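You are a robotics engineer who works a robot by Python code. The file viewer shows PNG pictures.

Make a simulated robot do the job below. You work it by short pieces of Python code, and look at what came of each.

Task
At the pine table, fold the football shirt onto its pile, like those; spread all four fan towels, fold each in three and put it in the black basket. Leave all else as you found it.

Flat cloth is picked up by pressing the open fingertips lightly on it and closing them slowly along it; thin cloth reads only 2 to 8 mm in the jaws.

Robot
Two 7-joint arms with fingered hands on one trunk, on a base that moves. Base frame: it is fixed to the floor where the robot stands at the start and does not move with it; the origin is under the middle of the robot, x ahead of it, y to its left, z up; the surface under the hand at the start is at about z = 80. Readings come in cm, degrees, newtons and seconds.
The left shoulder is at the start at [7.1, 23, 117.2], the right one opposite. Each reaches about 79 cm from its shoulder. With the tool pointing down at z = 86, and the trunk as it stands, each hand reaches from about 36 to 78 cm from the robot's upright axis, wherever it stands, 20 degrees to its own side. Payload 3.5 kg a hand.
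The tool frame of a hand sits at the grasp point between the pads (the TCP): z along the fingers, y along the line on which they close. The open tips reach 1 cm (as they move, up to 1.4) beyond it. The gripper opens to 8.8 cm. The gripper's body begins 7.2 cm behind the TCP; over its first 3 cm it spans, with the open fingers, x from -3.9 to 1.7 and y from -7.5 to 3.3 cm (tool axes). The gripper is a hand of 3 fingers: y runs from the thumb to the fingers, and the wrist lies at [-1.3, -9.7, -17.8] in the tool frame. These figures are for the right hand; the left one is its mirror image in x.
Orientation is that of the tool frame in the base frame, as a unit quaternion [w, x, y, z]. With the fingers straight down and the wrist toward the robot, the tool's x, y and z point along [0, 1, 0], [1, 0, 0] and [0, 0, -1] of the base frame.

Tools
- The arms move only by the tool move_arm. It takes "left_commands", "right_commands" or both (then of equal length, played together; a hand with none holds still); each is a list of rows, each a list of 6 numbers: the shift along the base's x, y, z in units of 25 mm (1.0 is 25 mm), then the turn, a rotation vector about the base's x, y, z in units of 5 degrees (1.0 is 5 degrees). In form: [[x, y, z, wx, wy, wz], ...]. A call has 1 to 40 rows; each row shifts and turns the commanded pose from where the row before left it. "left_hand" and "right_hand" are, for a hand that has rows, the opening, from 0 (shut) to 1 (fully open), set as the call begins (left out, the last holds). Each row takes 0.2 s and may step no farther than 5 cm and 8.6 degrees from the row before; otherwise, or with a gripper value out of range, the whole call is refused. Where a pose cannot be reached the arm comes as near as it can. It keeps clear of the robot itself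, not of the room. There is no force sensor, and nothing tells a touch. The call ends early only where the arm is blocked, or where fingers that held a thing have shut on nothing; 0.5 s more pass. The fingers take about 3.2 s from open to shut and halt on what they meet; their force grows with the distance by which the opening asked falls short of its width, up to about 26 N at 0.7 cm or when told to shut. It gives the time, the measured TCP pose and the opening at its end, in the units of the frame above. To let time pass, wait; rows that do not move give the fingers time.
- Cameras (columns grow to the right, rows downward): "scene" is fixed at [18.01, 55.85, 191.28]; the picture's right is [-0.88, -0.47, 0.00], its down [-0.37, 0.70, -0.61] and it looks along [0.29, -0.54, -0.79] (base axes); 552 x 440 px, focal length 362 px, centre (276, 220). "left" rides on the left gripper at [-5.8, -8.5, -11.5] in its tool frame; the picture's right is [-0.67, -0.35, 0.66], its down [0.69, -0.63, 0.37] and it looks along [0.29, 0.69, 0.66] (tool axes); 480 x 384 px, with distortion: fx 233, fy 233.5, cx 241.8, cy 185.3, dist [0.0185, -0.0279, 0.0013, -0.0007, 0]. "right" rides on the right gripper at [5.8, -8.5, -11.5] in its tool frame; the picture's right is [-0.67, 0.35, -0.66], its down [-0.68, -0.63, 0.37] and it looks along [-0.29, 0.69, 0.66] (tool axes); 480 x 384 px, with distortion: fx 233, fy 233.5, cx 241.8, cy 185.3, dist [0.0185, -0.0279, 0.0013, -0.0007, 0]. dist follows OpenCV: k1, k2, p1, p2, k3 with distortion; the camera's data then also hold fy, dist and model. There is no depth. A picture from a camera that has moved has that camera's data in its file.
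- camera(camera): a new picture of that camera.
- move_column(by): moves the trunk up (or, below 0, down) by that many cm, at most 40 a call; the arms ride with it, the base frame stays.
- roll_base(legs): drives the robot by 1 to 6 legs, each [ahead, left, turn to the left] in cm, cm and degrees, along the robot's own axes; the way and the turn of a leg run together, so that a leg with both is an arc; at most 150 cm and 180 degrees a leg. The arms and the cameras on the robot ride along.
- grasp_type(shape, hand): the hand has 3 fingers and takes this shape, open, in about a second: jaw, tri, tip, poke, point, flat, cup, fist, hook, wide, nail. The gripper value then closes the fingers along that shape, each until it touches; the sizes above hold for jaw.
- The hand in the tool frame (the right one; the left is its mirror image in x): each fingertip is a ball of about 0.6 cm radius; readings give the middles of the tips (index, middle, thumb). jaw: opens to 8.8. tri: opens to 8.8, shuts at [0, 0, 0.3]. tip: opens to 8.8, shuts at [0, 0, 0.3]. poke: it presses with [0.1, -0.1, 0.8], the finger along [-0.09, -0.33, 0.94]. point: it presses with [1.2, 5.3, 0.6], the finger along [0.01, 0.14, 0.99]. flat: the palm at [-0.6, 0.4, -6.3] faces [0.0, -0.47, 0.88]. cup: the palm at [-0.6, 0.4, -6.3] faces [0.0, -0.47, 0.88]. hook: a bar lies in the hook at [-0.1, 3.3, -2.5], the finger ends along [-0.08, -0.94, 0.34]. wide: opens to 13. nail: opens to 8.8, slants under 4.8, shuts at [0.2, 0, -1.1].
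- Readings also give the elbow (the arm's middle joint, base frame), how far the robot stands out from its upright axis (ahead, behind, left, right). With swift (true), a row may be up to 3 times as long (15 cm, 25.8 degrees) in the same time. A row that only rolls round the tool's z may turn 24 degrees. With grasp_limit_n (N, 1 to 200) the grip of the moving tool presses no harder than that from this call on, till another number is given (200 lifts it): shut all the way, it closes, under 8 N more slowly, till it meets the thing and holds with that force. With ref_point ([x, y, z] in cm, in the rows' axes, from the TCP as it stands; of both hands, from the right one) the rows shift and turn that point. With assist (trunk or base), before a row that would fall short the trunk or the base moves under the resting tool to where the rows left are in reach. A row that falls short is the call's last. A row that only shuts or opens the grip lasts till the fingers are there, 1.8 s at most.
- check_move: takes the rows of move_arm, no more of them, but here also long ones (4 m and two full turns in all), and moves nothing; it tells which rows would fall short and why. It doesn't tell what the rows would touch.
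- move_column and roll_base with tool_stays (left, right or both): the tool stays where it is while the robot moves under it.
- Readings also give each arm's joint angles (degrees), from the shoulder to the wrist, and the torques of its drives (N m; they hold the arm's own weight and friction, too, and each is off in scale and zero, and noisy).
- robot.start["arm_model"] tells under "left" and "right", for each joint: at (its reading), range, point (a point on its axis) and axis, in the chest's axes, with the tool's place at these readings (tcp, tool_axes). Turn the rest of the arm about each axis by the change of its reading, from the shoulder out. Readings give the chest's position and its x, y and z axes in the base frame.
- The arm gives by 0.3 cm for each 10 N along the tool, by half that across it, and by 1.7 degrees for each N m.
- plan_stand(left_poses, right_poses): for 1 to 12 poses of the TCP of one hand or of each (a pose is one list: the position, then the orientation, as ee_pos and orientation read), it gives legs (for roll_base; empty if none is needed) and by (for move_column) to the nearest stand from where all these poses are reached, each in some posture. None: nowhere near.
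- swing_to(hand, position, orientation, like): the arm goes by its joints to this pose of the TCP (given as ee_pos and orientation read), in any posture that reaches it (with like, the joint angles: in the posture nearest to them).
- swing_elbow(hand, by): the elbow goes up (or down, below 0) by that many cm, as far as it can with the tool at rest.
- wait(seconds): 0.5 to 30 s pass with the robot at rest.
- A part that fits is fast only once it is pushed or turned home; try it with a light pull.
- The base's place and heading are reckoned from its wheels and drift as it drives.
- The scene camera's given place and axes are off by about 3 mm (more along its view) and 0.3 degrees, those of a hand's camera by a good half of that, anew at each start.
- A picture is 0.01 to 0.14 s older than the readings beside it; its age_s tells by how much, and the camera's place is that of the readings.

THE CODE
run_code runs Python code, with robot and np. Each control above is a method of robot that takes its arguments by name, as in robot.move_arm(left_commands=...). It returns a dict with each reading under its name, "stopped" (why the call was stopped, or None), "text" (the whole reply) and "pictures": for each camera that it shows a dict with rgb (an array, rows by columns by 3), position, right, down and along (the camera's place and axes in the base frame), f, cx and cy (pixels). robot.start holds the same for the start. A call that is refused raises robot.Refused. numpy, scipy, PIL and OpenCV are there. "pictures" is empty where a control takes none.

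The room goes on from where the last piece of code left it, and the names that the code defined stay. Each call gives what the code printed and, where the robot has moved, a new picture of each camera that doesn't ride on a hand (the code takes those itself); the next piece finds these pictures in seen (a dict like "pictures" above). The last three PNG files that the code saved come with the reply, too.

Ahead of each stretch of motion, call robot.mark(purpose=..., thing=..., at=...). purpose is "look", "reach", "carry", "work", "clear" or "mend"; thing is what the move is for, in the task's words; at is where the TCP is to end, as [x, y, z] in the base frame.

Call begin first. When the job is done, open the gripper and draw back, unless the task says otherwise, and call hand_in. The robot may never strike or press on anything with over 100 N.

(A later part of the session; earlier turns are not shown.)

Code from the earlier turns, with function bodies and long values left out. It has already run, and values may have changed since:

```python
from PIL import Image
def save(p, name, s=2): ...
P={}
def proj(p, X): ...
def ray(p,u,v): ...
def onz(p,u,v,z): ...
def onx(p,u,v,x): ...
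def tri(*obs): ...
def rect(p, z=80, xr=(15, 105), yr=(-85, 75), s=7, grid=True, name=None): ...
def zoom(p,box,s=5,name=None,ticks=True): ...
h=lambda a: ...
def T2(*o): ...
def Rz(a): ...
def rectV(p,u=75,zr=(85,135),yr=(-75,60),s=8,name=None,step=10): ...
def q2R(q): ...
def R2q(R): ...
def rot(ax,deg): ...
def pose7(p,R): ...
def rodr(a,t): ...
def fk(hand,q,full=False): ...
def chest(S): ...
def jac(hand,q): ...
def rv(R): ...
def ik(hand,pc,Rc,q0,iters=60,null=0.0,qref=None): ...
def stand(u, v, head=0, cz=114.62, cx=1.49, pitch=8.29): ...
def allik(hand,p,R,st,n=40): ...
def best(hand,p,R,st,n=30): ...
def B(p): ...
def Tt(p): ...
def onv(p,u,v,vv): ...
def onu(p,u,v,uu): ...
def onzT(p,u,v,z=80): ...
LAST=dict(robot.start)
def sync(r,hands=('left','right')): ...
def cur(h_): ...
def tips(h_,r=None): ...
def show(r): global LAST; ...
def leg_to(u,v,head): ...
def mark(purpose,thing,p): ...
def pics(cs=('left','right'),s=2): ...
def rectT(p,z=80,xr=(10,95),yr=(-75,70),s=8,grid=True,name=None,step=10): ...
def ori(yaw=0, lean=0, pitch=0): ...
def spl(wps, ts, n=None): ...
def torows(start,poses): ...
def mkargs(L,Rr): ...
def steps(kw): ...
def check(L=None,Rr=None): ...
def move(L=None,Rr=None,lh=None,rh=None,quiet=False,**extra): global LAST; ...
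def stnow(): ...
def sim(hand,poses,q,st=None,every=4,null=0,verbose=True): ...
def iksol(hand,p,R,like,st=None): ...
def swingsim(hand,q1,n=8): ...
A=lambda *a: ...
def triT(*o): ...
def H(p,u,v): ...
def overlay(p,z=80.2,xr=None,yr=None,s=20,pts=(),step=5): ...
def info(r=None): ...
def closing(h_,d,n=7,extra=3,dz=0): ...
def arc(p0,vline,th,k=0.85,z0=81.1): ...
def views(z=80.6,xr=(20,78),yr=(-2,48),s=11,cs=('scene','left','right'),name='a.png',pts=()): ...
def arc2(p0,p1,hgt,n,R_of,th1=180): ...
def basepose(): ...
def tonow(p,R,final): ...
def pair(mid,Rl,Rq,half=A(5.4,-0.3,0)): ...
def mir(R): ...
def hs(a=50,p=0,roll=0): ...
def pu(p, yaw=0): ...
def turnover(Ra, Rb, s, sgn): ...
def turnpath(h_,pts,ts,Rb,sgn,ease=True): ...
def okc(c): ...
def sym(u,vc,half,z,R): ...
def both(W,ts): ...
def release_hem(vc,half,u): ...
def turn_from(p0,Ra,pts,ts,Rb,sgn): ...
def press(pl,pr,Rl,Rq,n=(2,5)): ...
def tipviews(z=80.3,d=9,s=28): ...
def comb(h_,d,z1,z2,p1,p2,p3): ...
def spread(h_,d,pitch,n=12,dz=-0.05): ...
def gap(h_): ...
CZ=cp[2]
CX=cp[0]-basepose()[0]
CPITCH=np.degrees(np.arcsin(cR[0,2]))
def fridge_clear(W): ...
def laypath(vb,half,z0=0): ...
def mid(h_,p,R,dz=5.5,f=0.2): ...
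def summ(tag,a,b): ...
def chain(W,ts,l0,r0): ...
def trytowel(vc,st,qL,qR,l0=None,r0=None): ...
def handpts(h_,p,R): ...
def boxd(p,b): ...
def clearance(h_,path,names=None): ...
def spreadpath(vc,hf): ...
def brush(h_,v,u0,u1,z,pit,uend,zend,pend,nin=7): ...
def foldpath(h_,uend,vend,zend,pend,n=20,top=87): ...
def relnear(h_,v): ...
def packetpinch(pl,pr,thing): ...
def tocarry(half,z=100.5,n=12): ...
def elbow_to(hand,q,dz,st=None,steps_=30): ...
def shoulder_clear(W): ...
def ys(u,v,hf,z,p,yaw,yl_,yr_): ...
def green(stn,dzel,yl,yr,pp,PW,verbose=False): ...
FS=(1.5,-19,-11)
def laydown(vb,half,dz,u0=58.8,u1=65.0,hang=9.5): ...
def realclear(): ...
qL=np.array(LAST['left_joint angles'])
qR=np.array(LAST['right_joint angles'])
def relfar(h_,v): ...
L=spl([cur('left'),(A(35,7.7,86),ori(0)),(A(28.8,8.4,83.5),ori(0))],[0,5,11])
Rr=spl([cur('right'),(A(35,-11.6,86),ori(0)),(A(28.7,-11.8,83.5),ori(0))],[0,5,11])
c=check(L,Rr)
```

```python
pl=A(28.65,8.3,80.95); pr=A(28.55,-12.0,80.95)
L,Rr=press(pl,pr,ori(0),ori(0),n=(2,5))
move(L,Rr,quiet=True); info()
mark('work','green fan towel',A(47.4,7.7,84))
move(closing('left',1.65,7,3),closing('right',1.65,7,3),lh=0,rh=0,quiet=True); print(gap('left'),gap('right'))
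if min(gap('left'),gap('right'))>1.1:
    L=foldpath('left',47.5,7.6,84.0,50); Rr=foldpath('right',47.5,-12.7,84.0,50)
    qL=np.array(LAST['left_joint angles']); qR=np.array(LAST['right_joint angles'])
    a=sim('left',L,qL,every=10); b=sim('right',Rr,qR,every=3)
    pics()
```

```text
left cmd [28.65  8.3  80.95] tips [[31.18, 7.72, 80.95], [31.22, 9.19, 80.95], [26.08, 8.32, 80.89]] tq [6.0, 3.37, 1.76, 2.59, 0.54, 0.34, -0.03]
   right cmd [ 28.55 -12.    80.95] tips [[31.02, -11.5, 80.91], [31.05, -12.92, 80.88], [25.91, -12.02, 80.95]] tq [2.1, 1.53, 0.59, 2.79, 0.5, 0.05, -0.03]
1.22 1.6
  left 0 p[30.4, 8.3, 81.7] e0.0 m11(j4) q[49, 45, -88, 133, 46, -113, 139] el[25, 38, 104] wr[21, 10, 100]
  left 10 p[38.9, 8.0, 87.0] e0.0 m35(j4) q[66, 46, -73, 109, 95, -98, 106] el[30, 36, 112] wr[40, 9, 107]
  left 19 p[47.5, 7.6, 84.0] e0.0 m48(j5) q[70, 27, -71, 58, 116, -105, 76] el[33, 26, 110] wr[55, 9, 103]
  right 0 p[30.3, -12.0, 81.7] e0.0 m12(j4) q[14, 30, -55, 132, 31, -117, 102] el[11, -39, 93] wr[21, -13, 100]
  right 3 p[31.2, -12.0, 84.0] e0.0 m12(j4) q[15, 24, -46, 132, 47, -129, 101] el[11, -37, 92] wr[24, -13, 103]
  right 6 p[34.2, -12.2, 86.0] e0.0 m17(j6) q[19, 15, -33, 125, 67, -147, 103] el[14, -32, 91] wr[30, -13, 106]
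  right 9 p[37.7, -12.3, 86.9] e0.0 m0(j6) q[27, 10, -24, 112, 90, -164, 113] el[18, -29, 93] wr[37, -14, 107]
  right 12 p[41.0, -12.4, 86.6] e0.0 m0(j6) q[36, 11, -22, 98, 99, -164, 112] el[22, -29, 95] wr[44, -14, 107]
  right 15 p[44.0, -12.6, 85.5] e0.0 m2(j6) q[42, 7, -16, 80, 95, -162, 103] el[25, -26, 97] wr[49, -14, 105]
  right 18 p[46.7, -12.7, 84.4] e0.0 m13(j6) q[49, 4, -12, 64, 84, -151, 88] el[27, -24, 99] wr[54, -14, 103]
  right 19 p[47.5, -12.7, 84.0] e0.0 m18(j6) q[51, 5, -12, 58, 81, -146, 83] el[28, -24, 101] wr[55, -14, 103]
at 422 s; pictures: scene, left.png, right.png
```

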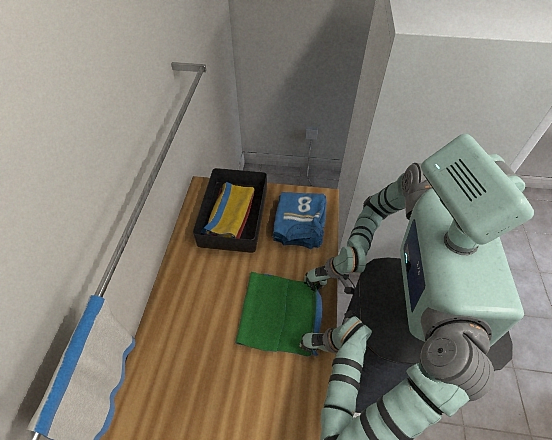

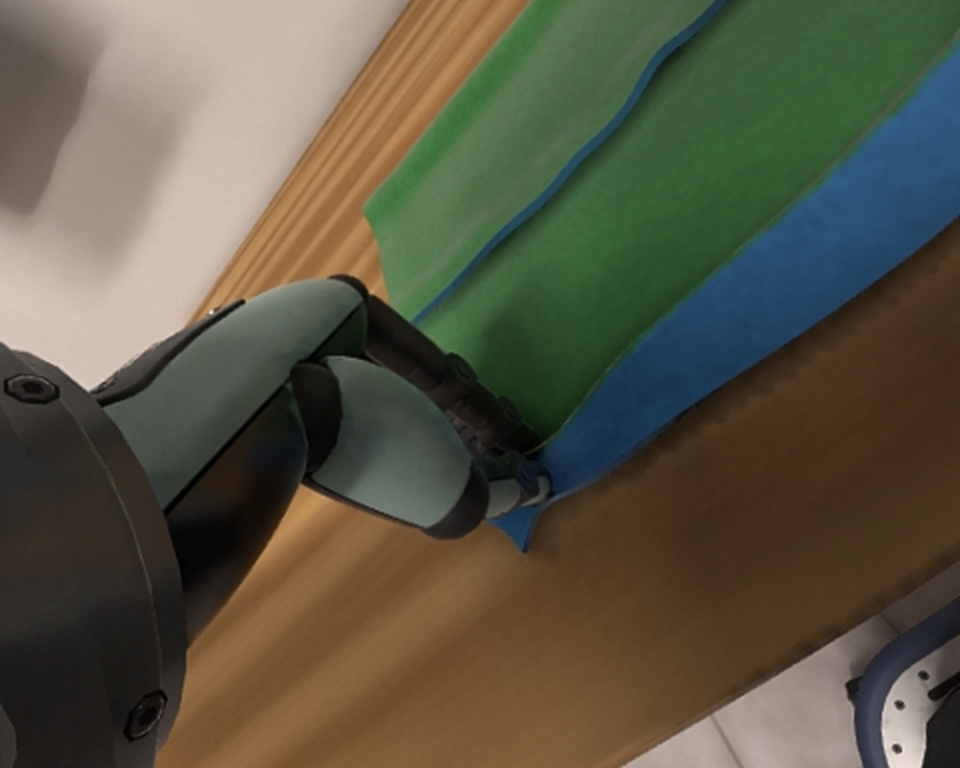

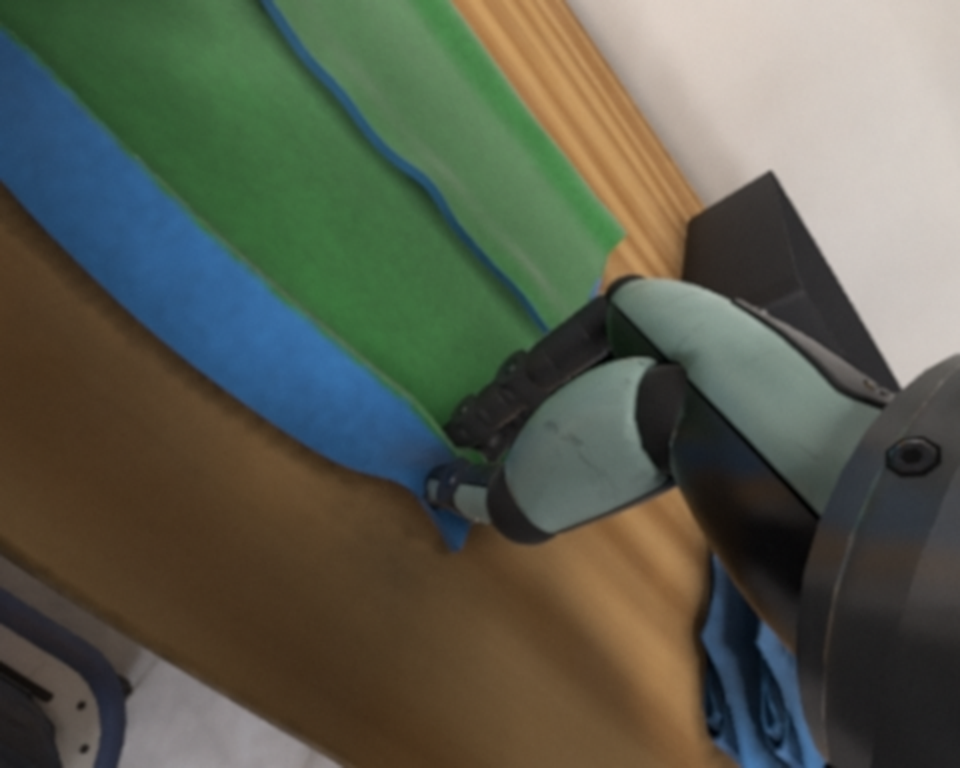

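```python
c=check(L,Rr)
if okc(c):
    move(L,Rr); print(gap('left'),gap('right')); pics()
    P['scene']=robot.camera(camera='scene')['pictures']['scene']; views(z=81,xr=(28,60),yr=(-20,14),s=16)
```

```text
{'left_commands': (np.float64(1.3), np.float64(3.4), 20), 'right_commands': (np.float64(1.3), np.float64(3.4), 20)} every row is in reach
t 426.7 stopped None base [1.08, -2.6, 21.2]
  left [47.57  7.53 83.96] open 0.0 q [70, 28, -71, 62, 116, -104, 78] el [ 33.  27. 110.]
  right [ 47.57 -12.65  83.88] open 0.0 q [53, 14, -28, 61, 94, -138, 87] el [ 29. -28. 102.]
  > left joints allow a turn about the tool's z of: [60.0, -50.0]
  > right joints allow a turn about the tool's z of: [50.0, -70.0]
1.19 1.34
at 427 s; pictures: scene, left.png, right.png, a.png
```

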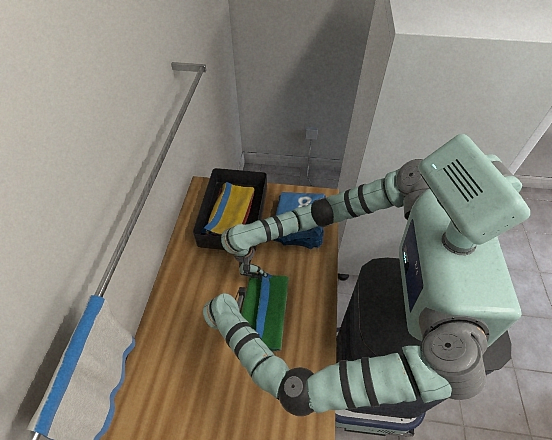

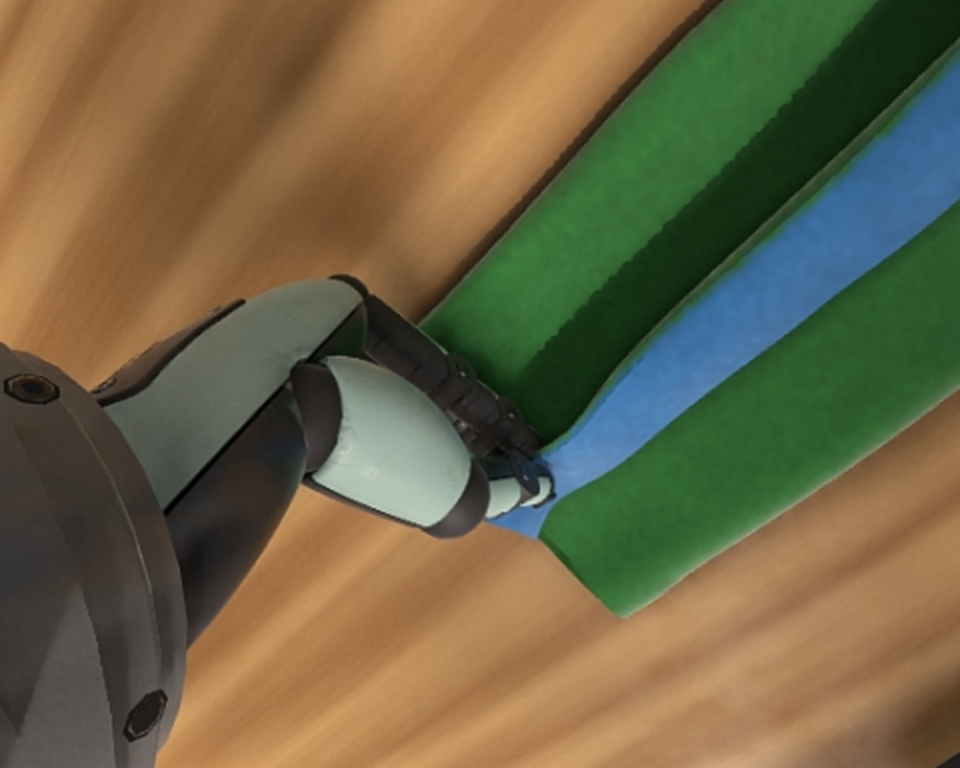

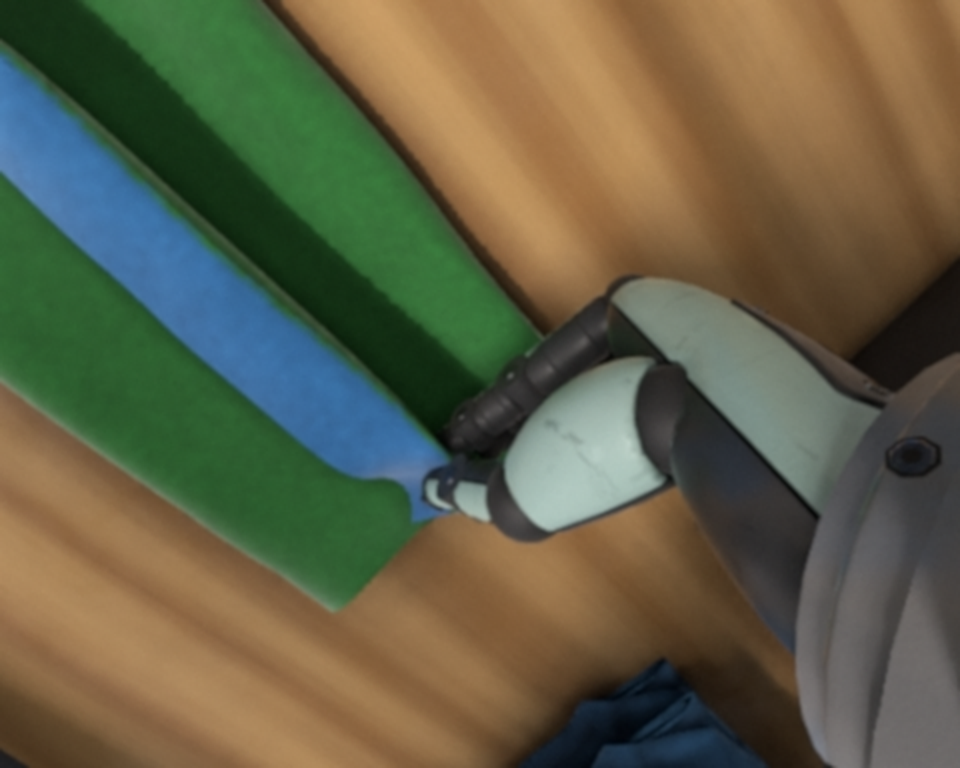

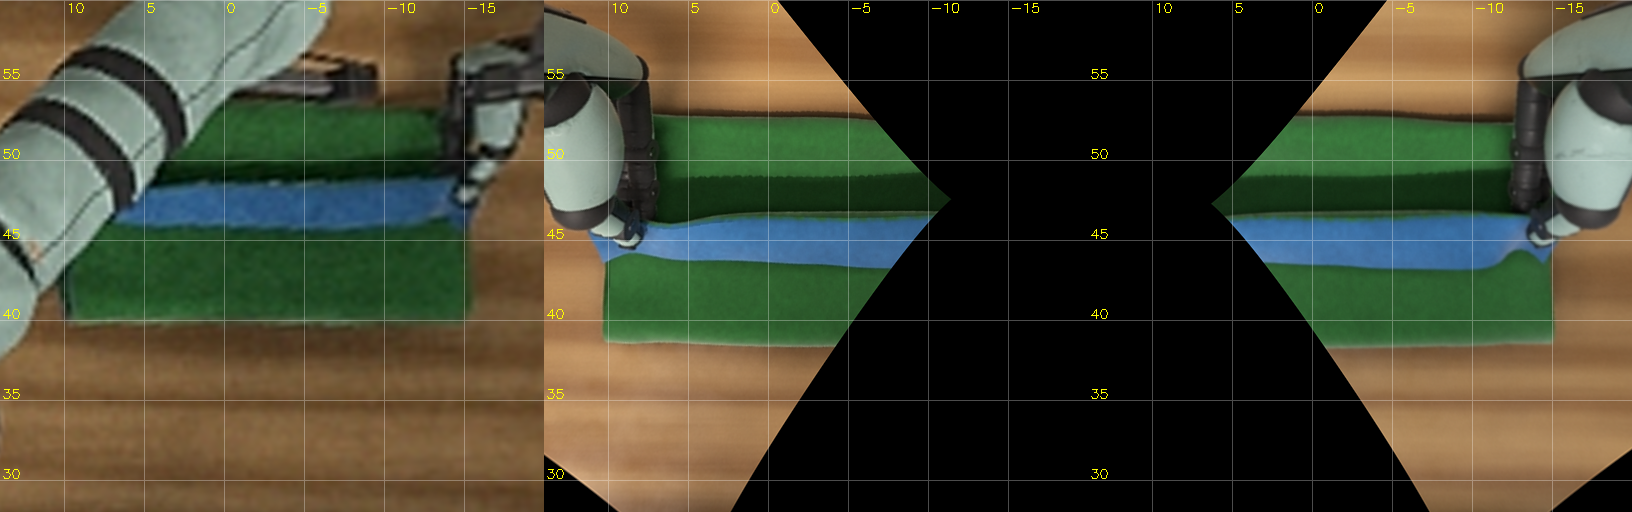

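```python
mark('clear','green fan towel',A(48,6.7,86.3))
L=relnear('left',6.7); Rr=relnear('right',-11.8)
move(L,Rr,lh=0.44,rh=0.44); pics()
P['scene']=robot.camera(camera='scene')['pictures']['scene']; views(z=81.6,xr=(28,60),yr=(-20,14),s=16)
```

```text
t 429.5 stopped None base [1.08, -2.6, 21.2]
  left [47.96  6.67 86.28] open 3.89 q [64, 43, -74, 107, 62, -91, 110] el [ 30.  35. 110.]
  right [ 47.93 -11.81  86.24] open 4.0 q [36, 23, -38, 106, 50, -112, 87] el [ 23. -35.  96.]
  > left joints allow a turn about the tool's z of: [300.0, -50.0]
  > right joints allow a turn about the tool's z of: [60.0, -300.0]
at 429 s; pictures: scene, left.png, right.png, a.png
```

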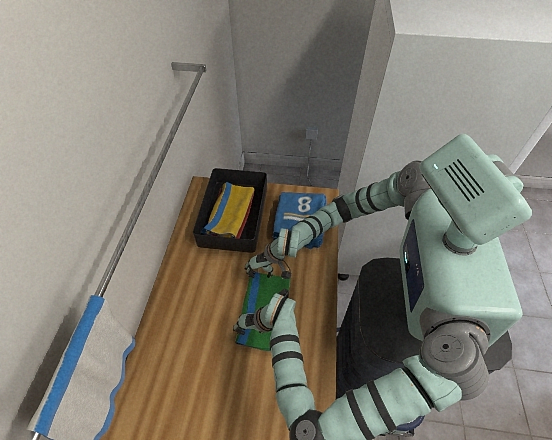

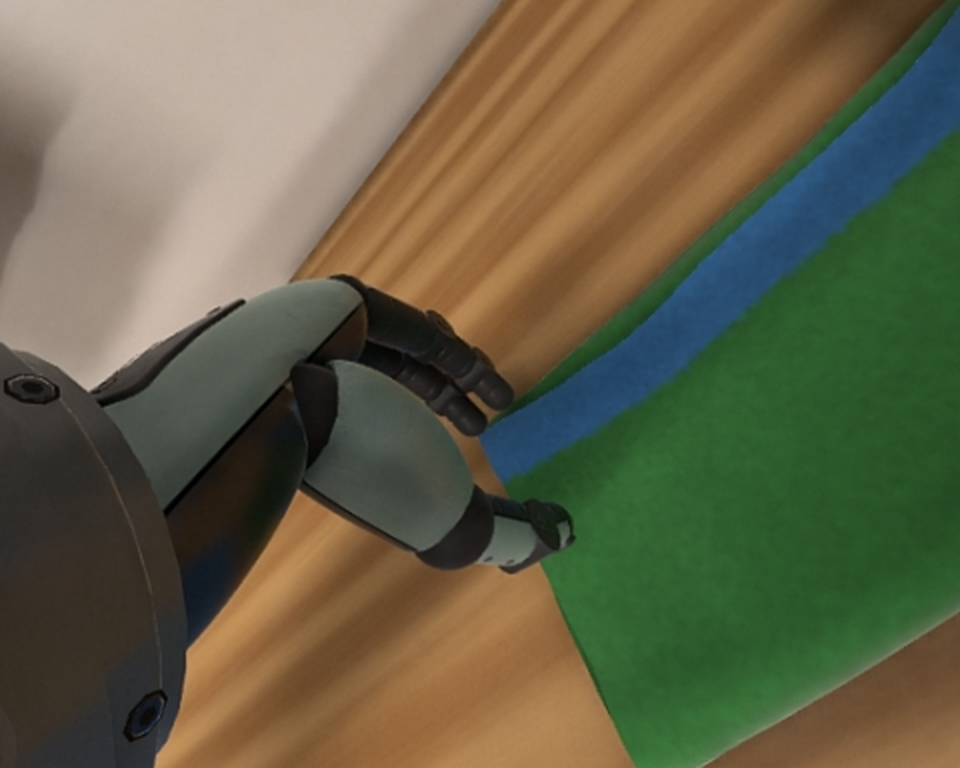

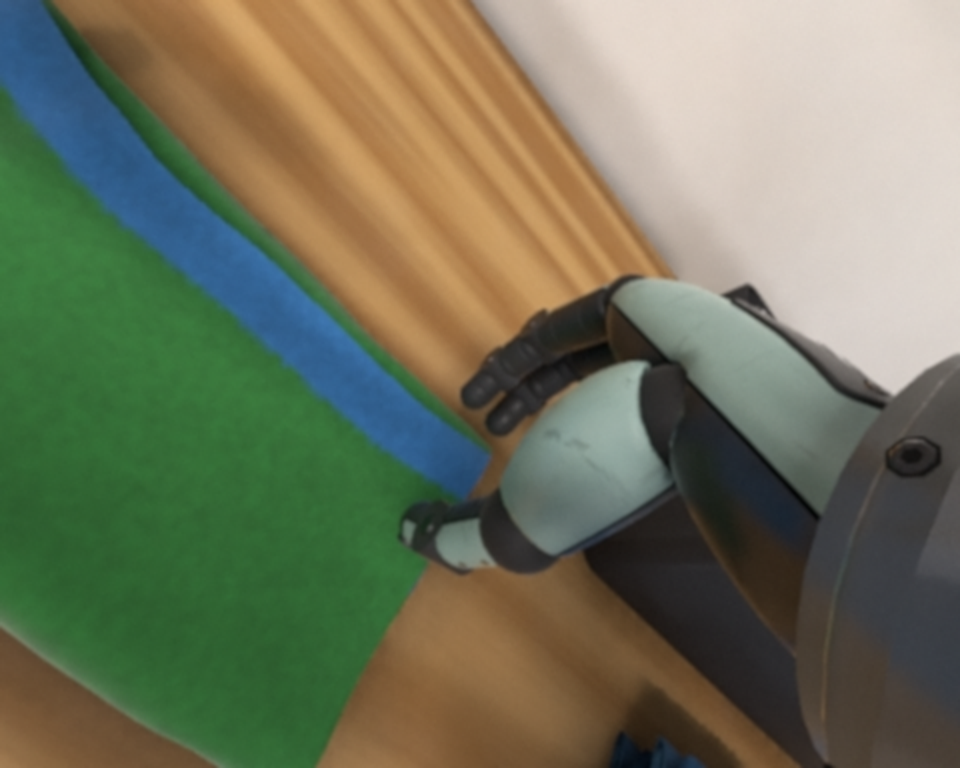

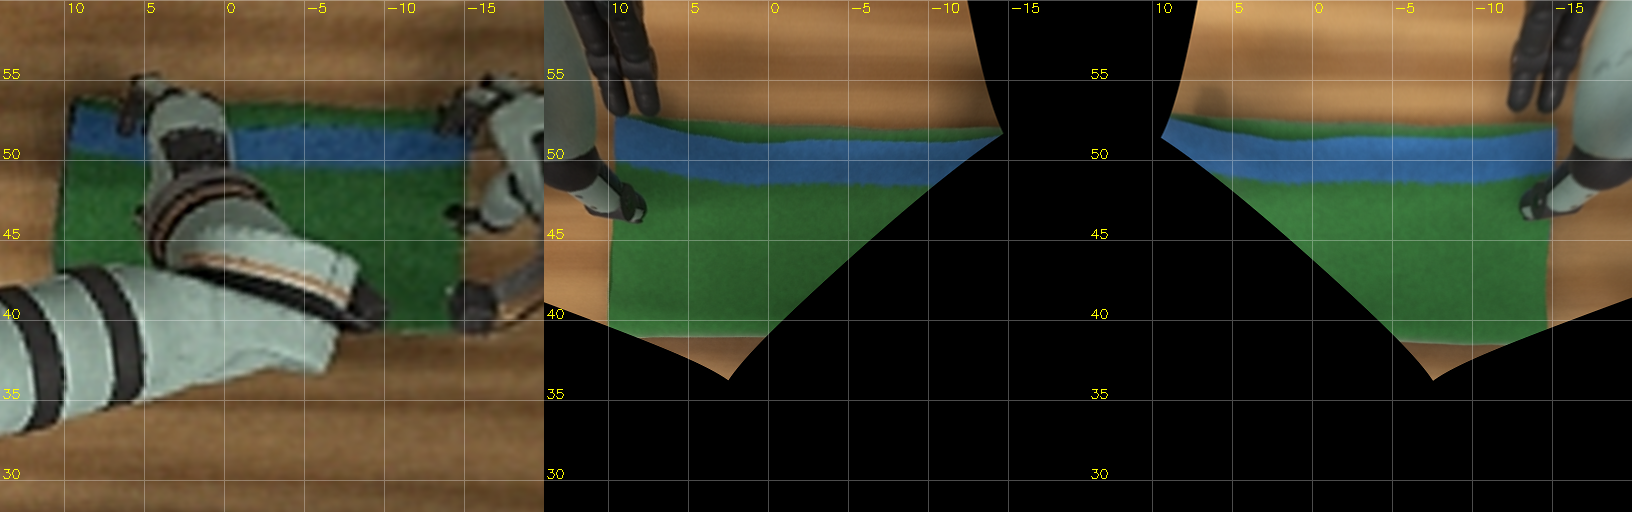

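```python
packetpinch(A(50.3,6.6,81.5),A(49.85,-12.0,81.5),'green fan towel')
def firstlift(thing):
    pl=cur('left')[0]; pr=cur('right')[0]
    L=spl([cur('left'),(pl+A(-0.6,0,3.6),ori(0,0,3)),(pl+A(-0.3,-0.1,8.6),ori(0))],[0,4,8]); Rr=spl([cur('right'),(pr+A(-0.6,0,3.6),ori(0,0,3)),(pr+A(-0.0,-0.1,8.6),ori(0))],[0,4,8])
    mark('carry',thing,L[-1][0]); move(L,Rr); print(gap('left'),gap('right'))
if min(gap('left'),gap('right'))>1.6: firstlift('green fan towel')
pics(); P['scene']=robot.camera(camera='scene')['pictures']['scene']; zoom(P['scene'],(205,245,335,375),7,'a.png')
```

```text
left cmd [50.3  6.6 81.5] tips [[53.18, 6.13, 80.92], [53.19, 7.51, 80.95], [47.32, 6.59, 81.43]] tq [11.82, 2.89, 4.27, 1.71, 0.05, 0.03, -0.09]
   right cmd [ 49.85 -12.    81.5 ] tips [[52.77, -11.52, 80.89], [52.7, -13.05, 80.91], [46.83, -12.05, 81.61]] tq [9.57, 1.08, 3.15, 4.22, 0.02, -0.01, 0.02]
   left cmd [48.8  6.6 81.5] tips [[48.97, 5.93, 81.35], [49.02, 7.21, 81.25], [46.96, 6.46, 81.49]] tq [10.5, 3.99, 3.6, 1.19, 0.01, -0.45, -0.08]
   right cmd [ 48.35 -12.    81.5 ] tips [[48.76, -11.58, 81.31], [48.84, -12.93, 81.19], [46.98, -11.92, 81.47]] tq [8.23, 2.37, 2.98, 2.92, -0.38, -0.56, -0.06]
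2.04 1.84
t 436.4 stopped None base [1.08, -2.6, 21.2]
  left [48.51  6.4  90.11] open 0.0 q [66, 44, -72, 112, 62, -96, 114] el [ 31.  35. 111.]
  right [ 48.37 -12.19  90.03] open 0.0 q [37, 23, -35, 112, 50, -117, 88] el [ 23. -35.  97.]
  > left joints allow a turn about the tool's z of: [300.0, -40.0]
  > right joints allow a turn about the tool's z of: [60.0, -300.0]
1.62 1.72
at 437 s; pictures: scene, left.png, right.png, a.png
```

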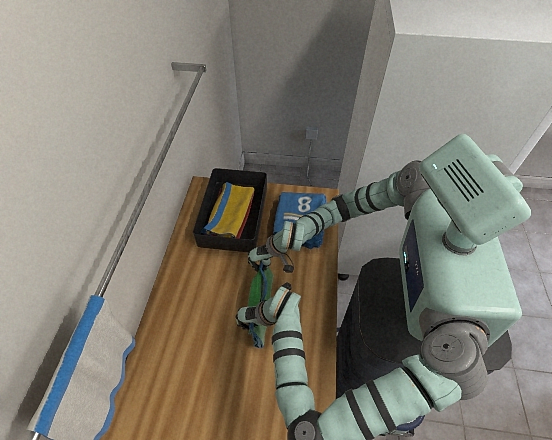

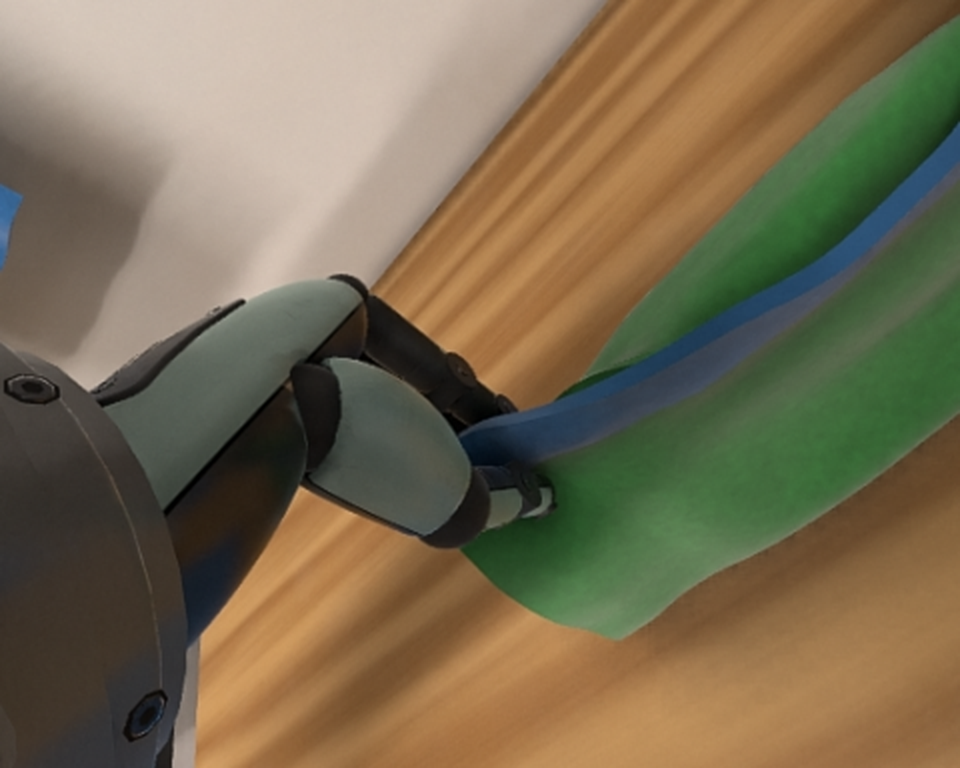

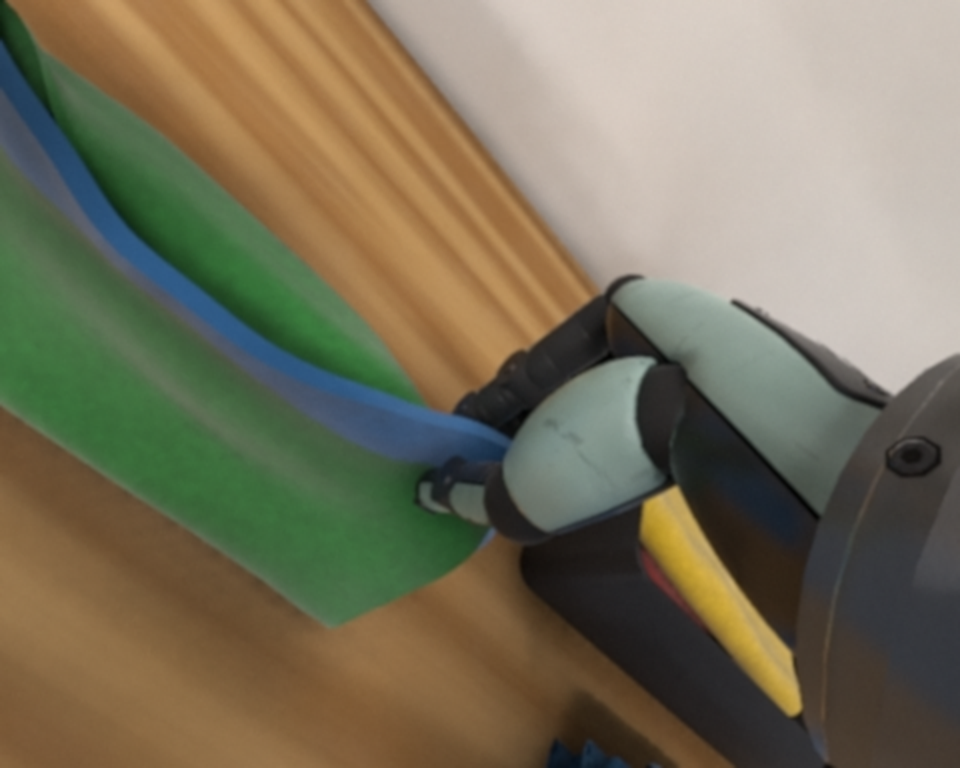

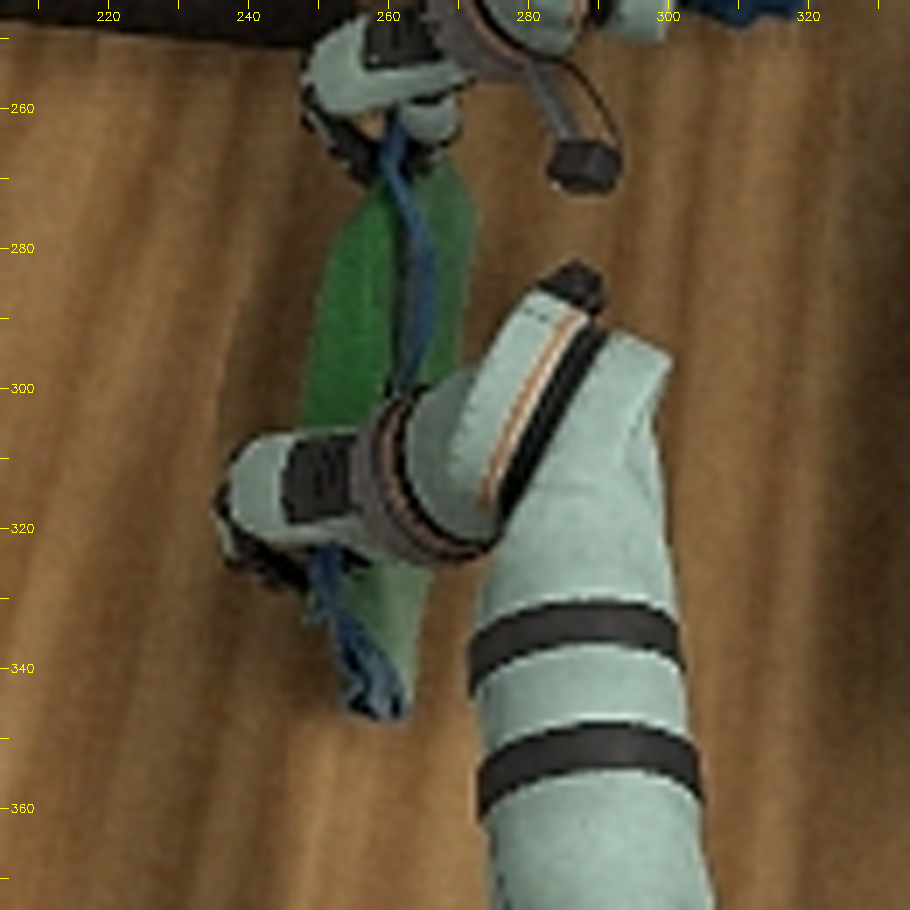

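```python
vb=-39.95; half=9.5
qL=np.array(LAST['left_joint angles']); qR=np.array(LAST['right_joint angles'])
def tocarry(half,z=100.5,n=12,u=57.5,pit=-8):
    (pl,Rl),(pr,Rq)=sym(u,vb,half,z,ori(0,0,pit))
    pl,Rl=tonow(pl,Rl,FS); pr,Rq=tonow(pr,Rq,FS)
    L=spl([cur('left'),mid('left',pl,Rl),(pl,Rl)],[0,4,n]); Rr=spl([cur('right'),mid('right',pr,Rq),(pr,Rq)],[0,4,n])
    return L,Rr
for FS in [(1,-16.7,-12.5),(1,-15,-13),(1,-14,-15),(0.5,-14,-16)]:
    L,Rr=tocarry(half,u=59.5,pit=-3)
    a=sim('left',L,qL,verbose=False); b=sim('right',Rr,qR,verbose=False)
    st=stand(*FS,CZ,CX,CPITCH)
    W=[sym(59.5,vb,half,100.5,ori(0,0,-3)),sym(59.5,vb,half,94,ori(0,0,-5)),sym(62,vb,half,90,ori(0,0,-10)),sym(66.2,vb,half,86,ori(0,0,-16)),sym(67,vb,half,88,ori(0,0,-18))]
    a2=sim('left',[w[0] for w in W],a[-1][0],st,verbose=False); b2=sim('right',[w[1] for w in W],b[-1][0],st,verbose=False)
    print(FS,[round(fridge_clear(x[2]),1) for x in b2],'j4L',[int(x[0][3]) for x in a2],'j4R',[int(x[0][3]) for x in b2],round(max(x[1] for x in a2+b2),1))
```

```text
(1, -16.7, -12.5) [np.float64(8.5), np.float64(7.8), np.float64(8.9), np.float64(12.2), np.float64(12.2)] j4L [73, 71, 63, 43, 45] j4R [79, 78, 70, 51, 52] 0.0
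(1, -15, -13) [np.float64(9.3), np.float64(8.6), np.float64(9.9), np.float64(13.5), np.float64(13.5)] j4L [69, 67, 58, 36, 39] j4R [77, 76, 68, 48, 49] 0.0
(1, -14, -15) [np.float64(10.0), np.float64(9.3), np.float64(10.8), np.float64(14.9), np.float64(14.7)] j4L [69, 67, 59, 38, 40] j4R [73, 72, 63, 41, 43] 0.0
(0.5, -14, -16) [np.float64(10.1), np.float64(9.6), np.float64(11.2), np.float64(15.8), np.float64(15.5)] j4L [70, 68, 59, 38, 40] j4R [70, 69, 60, 35, 37] 0.0
at 437 s; pictures: none, as the robot has not moved
```

```python
FS=(1,-15,-13)
L,Rr=tocarry(half,u=59.5,pit=-3)
b=sim('right',Rr,qR,verbose=False)
c=check(L,Rr)
if okc(c):
    mark('carry','green fan towel',A(59.5,-30.5,100.5))
    move(L,Rr); print(gap('left'),gap('right'))
    qR=np.array(LAST['right_joint angles']); st=stand(*FS,CZ,CX,CPITCH)
    b2=sim('right',[w[1] for w in W],qR,st,verbose=False); cl=[round(fridge_clear(x[2]),1) for x in b2]; print(cl)
    if min(cl)>7.3:
        r=robot.roll_base(legs=[leg_to(*FS)]); show(r); sync(r); print(basepose(),gap('left'),gap('right'),realclear()); pics()
        P['scene']=robot.camera(camera='scene')['pictures']['scene']; zoom(P['scene'],(185,140,295,260),8,'a.png')
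```

```text
{'left_commands': (np.float64(2.2), np.float64(1.1), 12), 'right_commands': (np.float64(2.6), np.float64(1.1), 12)} every row is in reach
t 439.6 stopped None base [1.08, -2.6, 21.2]
  left [ 60.6   -5.2  100.51] open 0.0 q [87, 18, -68, 69, 74, -103, 113] el [ 36.  19. 118.]
  right [ 64.89 -23.64 100.5 ] open 0.0 q [56, 34, -19, 79, 66, -93, 42] el [ 30. -38. 107.]
  > left joints allow a turn about the tool's z of: [110.0, -50.0]
  > right joints allow a turn about the tool's z of: [80.0, -70.0]
1.8 1.78
[np.float64(9.4), np.float64(8.6), np.float64(9.9), np.float64(13.6), np.float64(13.5)]
t 441.8 stopped None base [6.82, -13.48, 9.6]
  left [ 59.67 -30.26 100.53] open 0.0 q [87, 18, -68, 69, 74, -103, 113] el [ 41.  -1. 118.]
  right [ 59.92 -49.2  100.51] open 0.0 q [56, 34, -19, 79, 66, -93, 42] el [ 23. -56. 107.]
(np.float64(1.4181369843391074), np.float64(-15.040335351768245), np.float64(-11.85)) 1.74 1.78 9.4
at 443 s; pictures: scene, left.png, right.png, a.png
```

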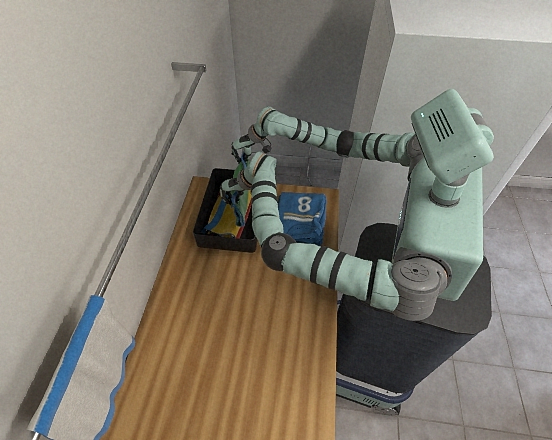

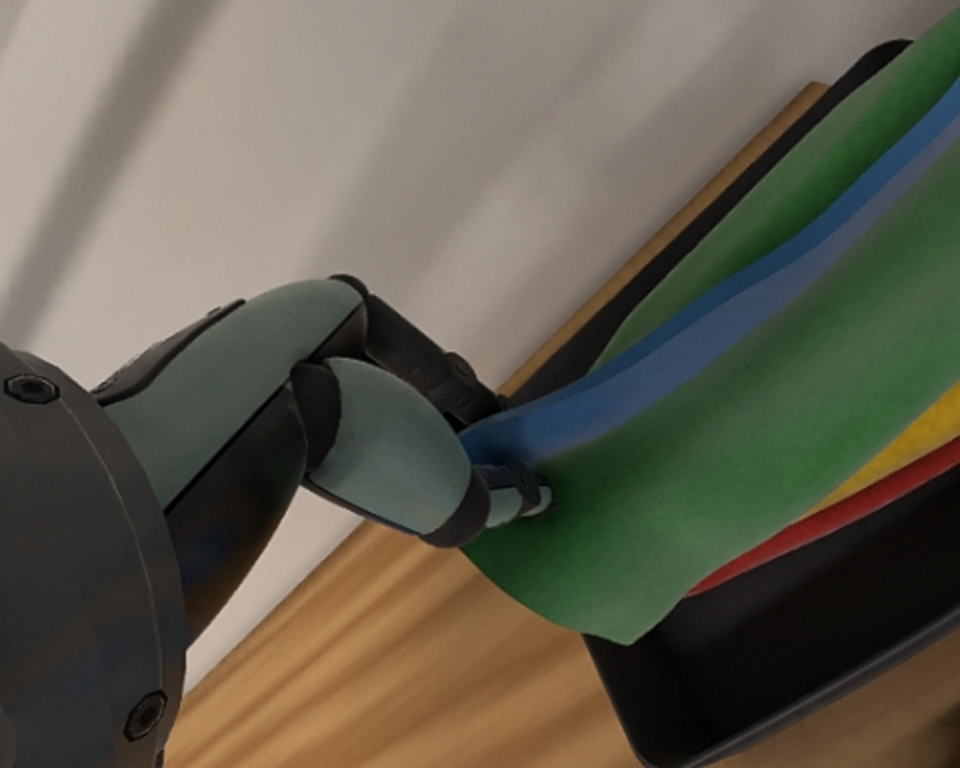

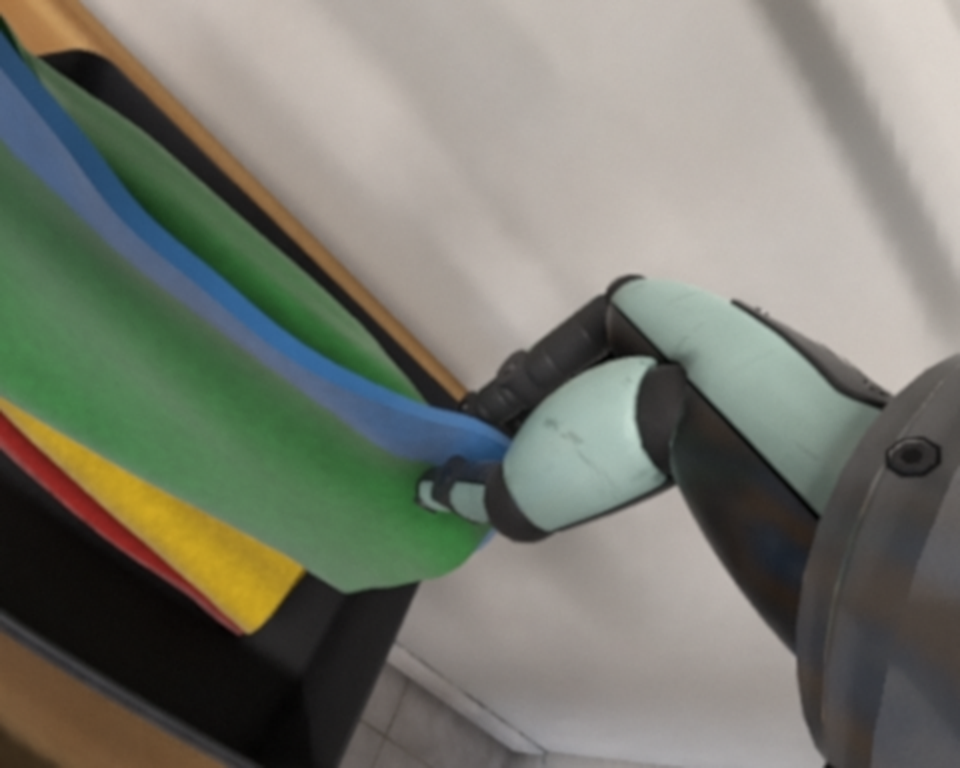

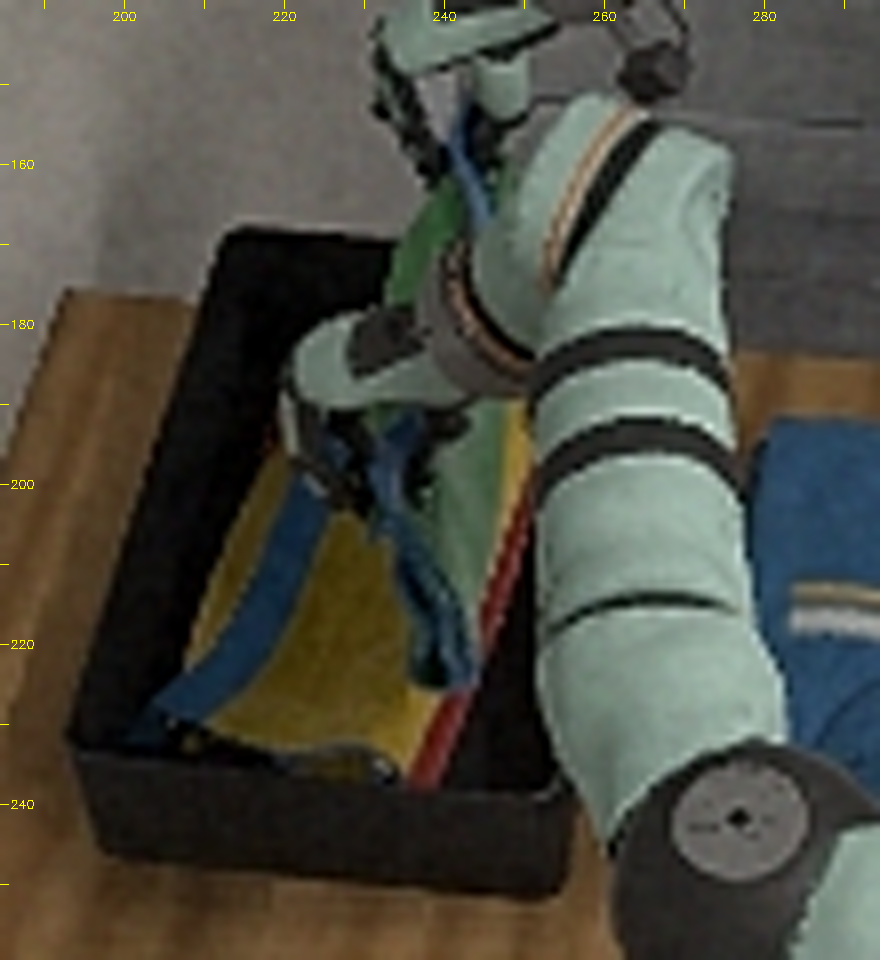

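```python
print('red near',onzT(P['left'],h(690),h(598),81.6).round(1),onzT(P['right'],h(240),h(636),81.6).round(1),'yellow R',onzT(P['right'],h(252),h(634),83).round(1))
print('green bottom',onv(P['left'],h(630),h(645),-27.2).round(1),onv(P['right'],h(347),h(594),-52.2).round(1))
print('rim',onzT(P['left'],h(582),h(635),87.7).round(1),onzT(P['left'],h(950),h(625),87.7).round(1),onzT(P['right'],h(418),h(583),87.7).round(1))
```

```text
red near [ 58.5 -27.4  81.6] [ 56.5 -51.4  81.6] yellow R [ 56.6 -51.5  83. ]
green bottom [ 55.7 -27.2  91.5] [ 58.4 -52.2  89.9]
rim [ 58.2 -23.3  87.7] [ 51.7 -36.6  87.7] [ 61.9 -56.6  87.7]
at 443 s; pictures: none, as the robot has not moved
```

```python
def laypath2(h_,v,u0,u1,zt,zend):
    p,R=cur(h_)
    return spl([(p,R),(A(u0,v,zt+2.5),ori(0,0,-5)),(A(u0,v,zt),ori(0,0,-6)),(A(u0+(u1-u0)*0.28,v,zt-2.2),ori(0,0,-9)),(A(u0+(u1-u0)*0.7,v,zend+2.9),ori(0,0,-13)),(A(u1,v,zend),ori(0,0,-16))],[0,4,7,10,14,18])
L=laypath2('left',-30.3,61.3,66.6,93.8,85.7); Rr=laypath2('right',-49.3,59,65.7,94.3,85.5)
c=check(L,Rr)
if okc(c):
    mark('carry','green fan towel',L[-1][0])
    move(L,Rr); info(); print(gap('left'),gap('right')); pics()
    P['scene']=robot.camera(camera='scene')['pictures']['scene']; views(z=84.5,xr=(48,78),yr=(-60,-20),s=14)
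```

```text
{'left_commands': (np.float64(1.3), np.float64(1.0), 18), 'right_commands': (np.float64(1.2), np.float64(1.0), 18)} every row is in reach
t 446.8 stopped None base [6.81, -13.45, 9.6]
  left [ 66.65 -30.4   85.92] open 0.0 q [78, 1, -80, 32, 41, -64, 105] el [ 36.  -7. 110.]
  right [ 65.69 -49.23  85.71] open 0.0 q [51, 24, -25, 54, 43, -44, 20] el [ 23. -51. 103.]
  > left joints allow a turn about the tool's z of: [50.0, -10.0]
  > right joints allow a turn about the tool's z of: [70.0, -40.0]
   left cmd [ 66.6 -30.3  85.7] tips [[67.01, -30.9, 85.64], [67.02, -29.48, 85.49], [65.36, -30.44, 85.22]] tq [12.82, 3.02, 1.87, 0.46, -0.16, -0.71, -0.13]
   right cmd [ 65.7 -49.3  85.5] tips [[66.29, -48.72, 85.53], [66.3, -50.23, 85.41], [64.54, -49.1, 85.07]] tq [12.99, 5.67, 2.94, 2.53, -0.53, -0.09, -0.1]
1.68 1.8
at 447 s; pictures: scene, left.png, right.png, a.png
```

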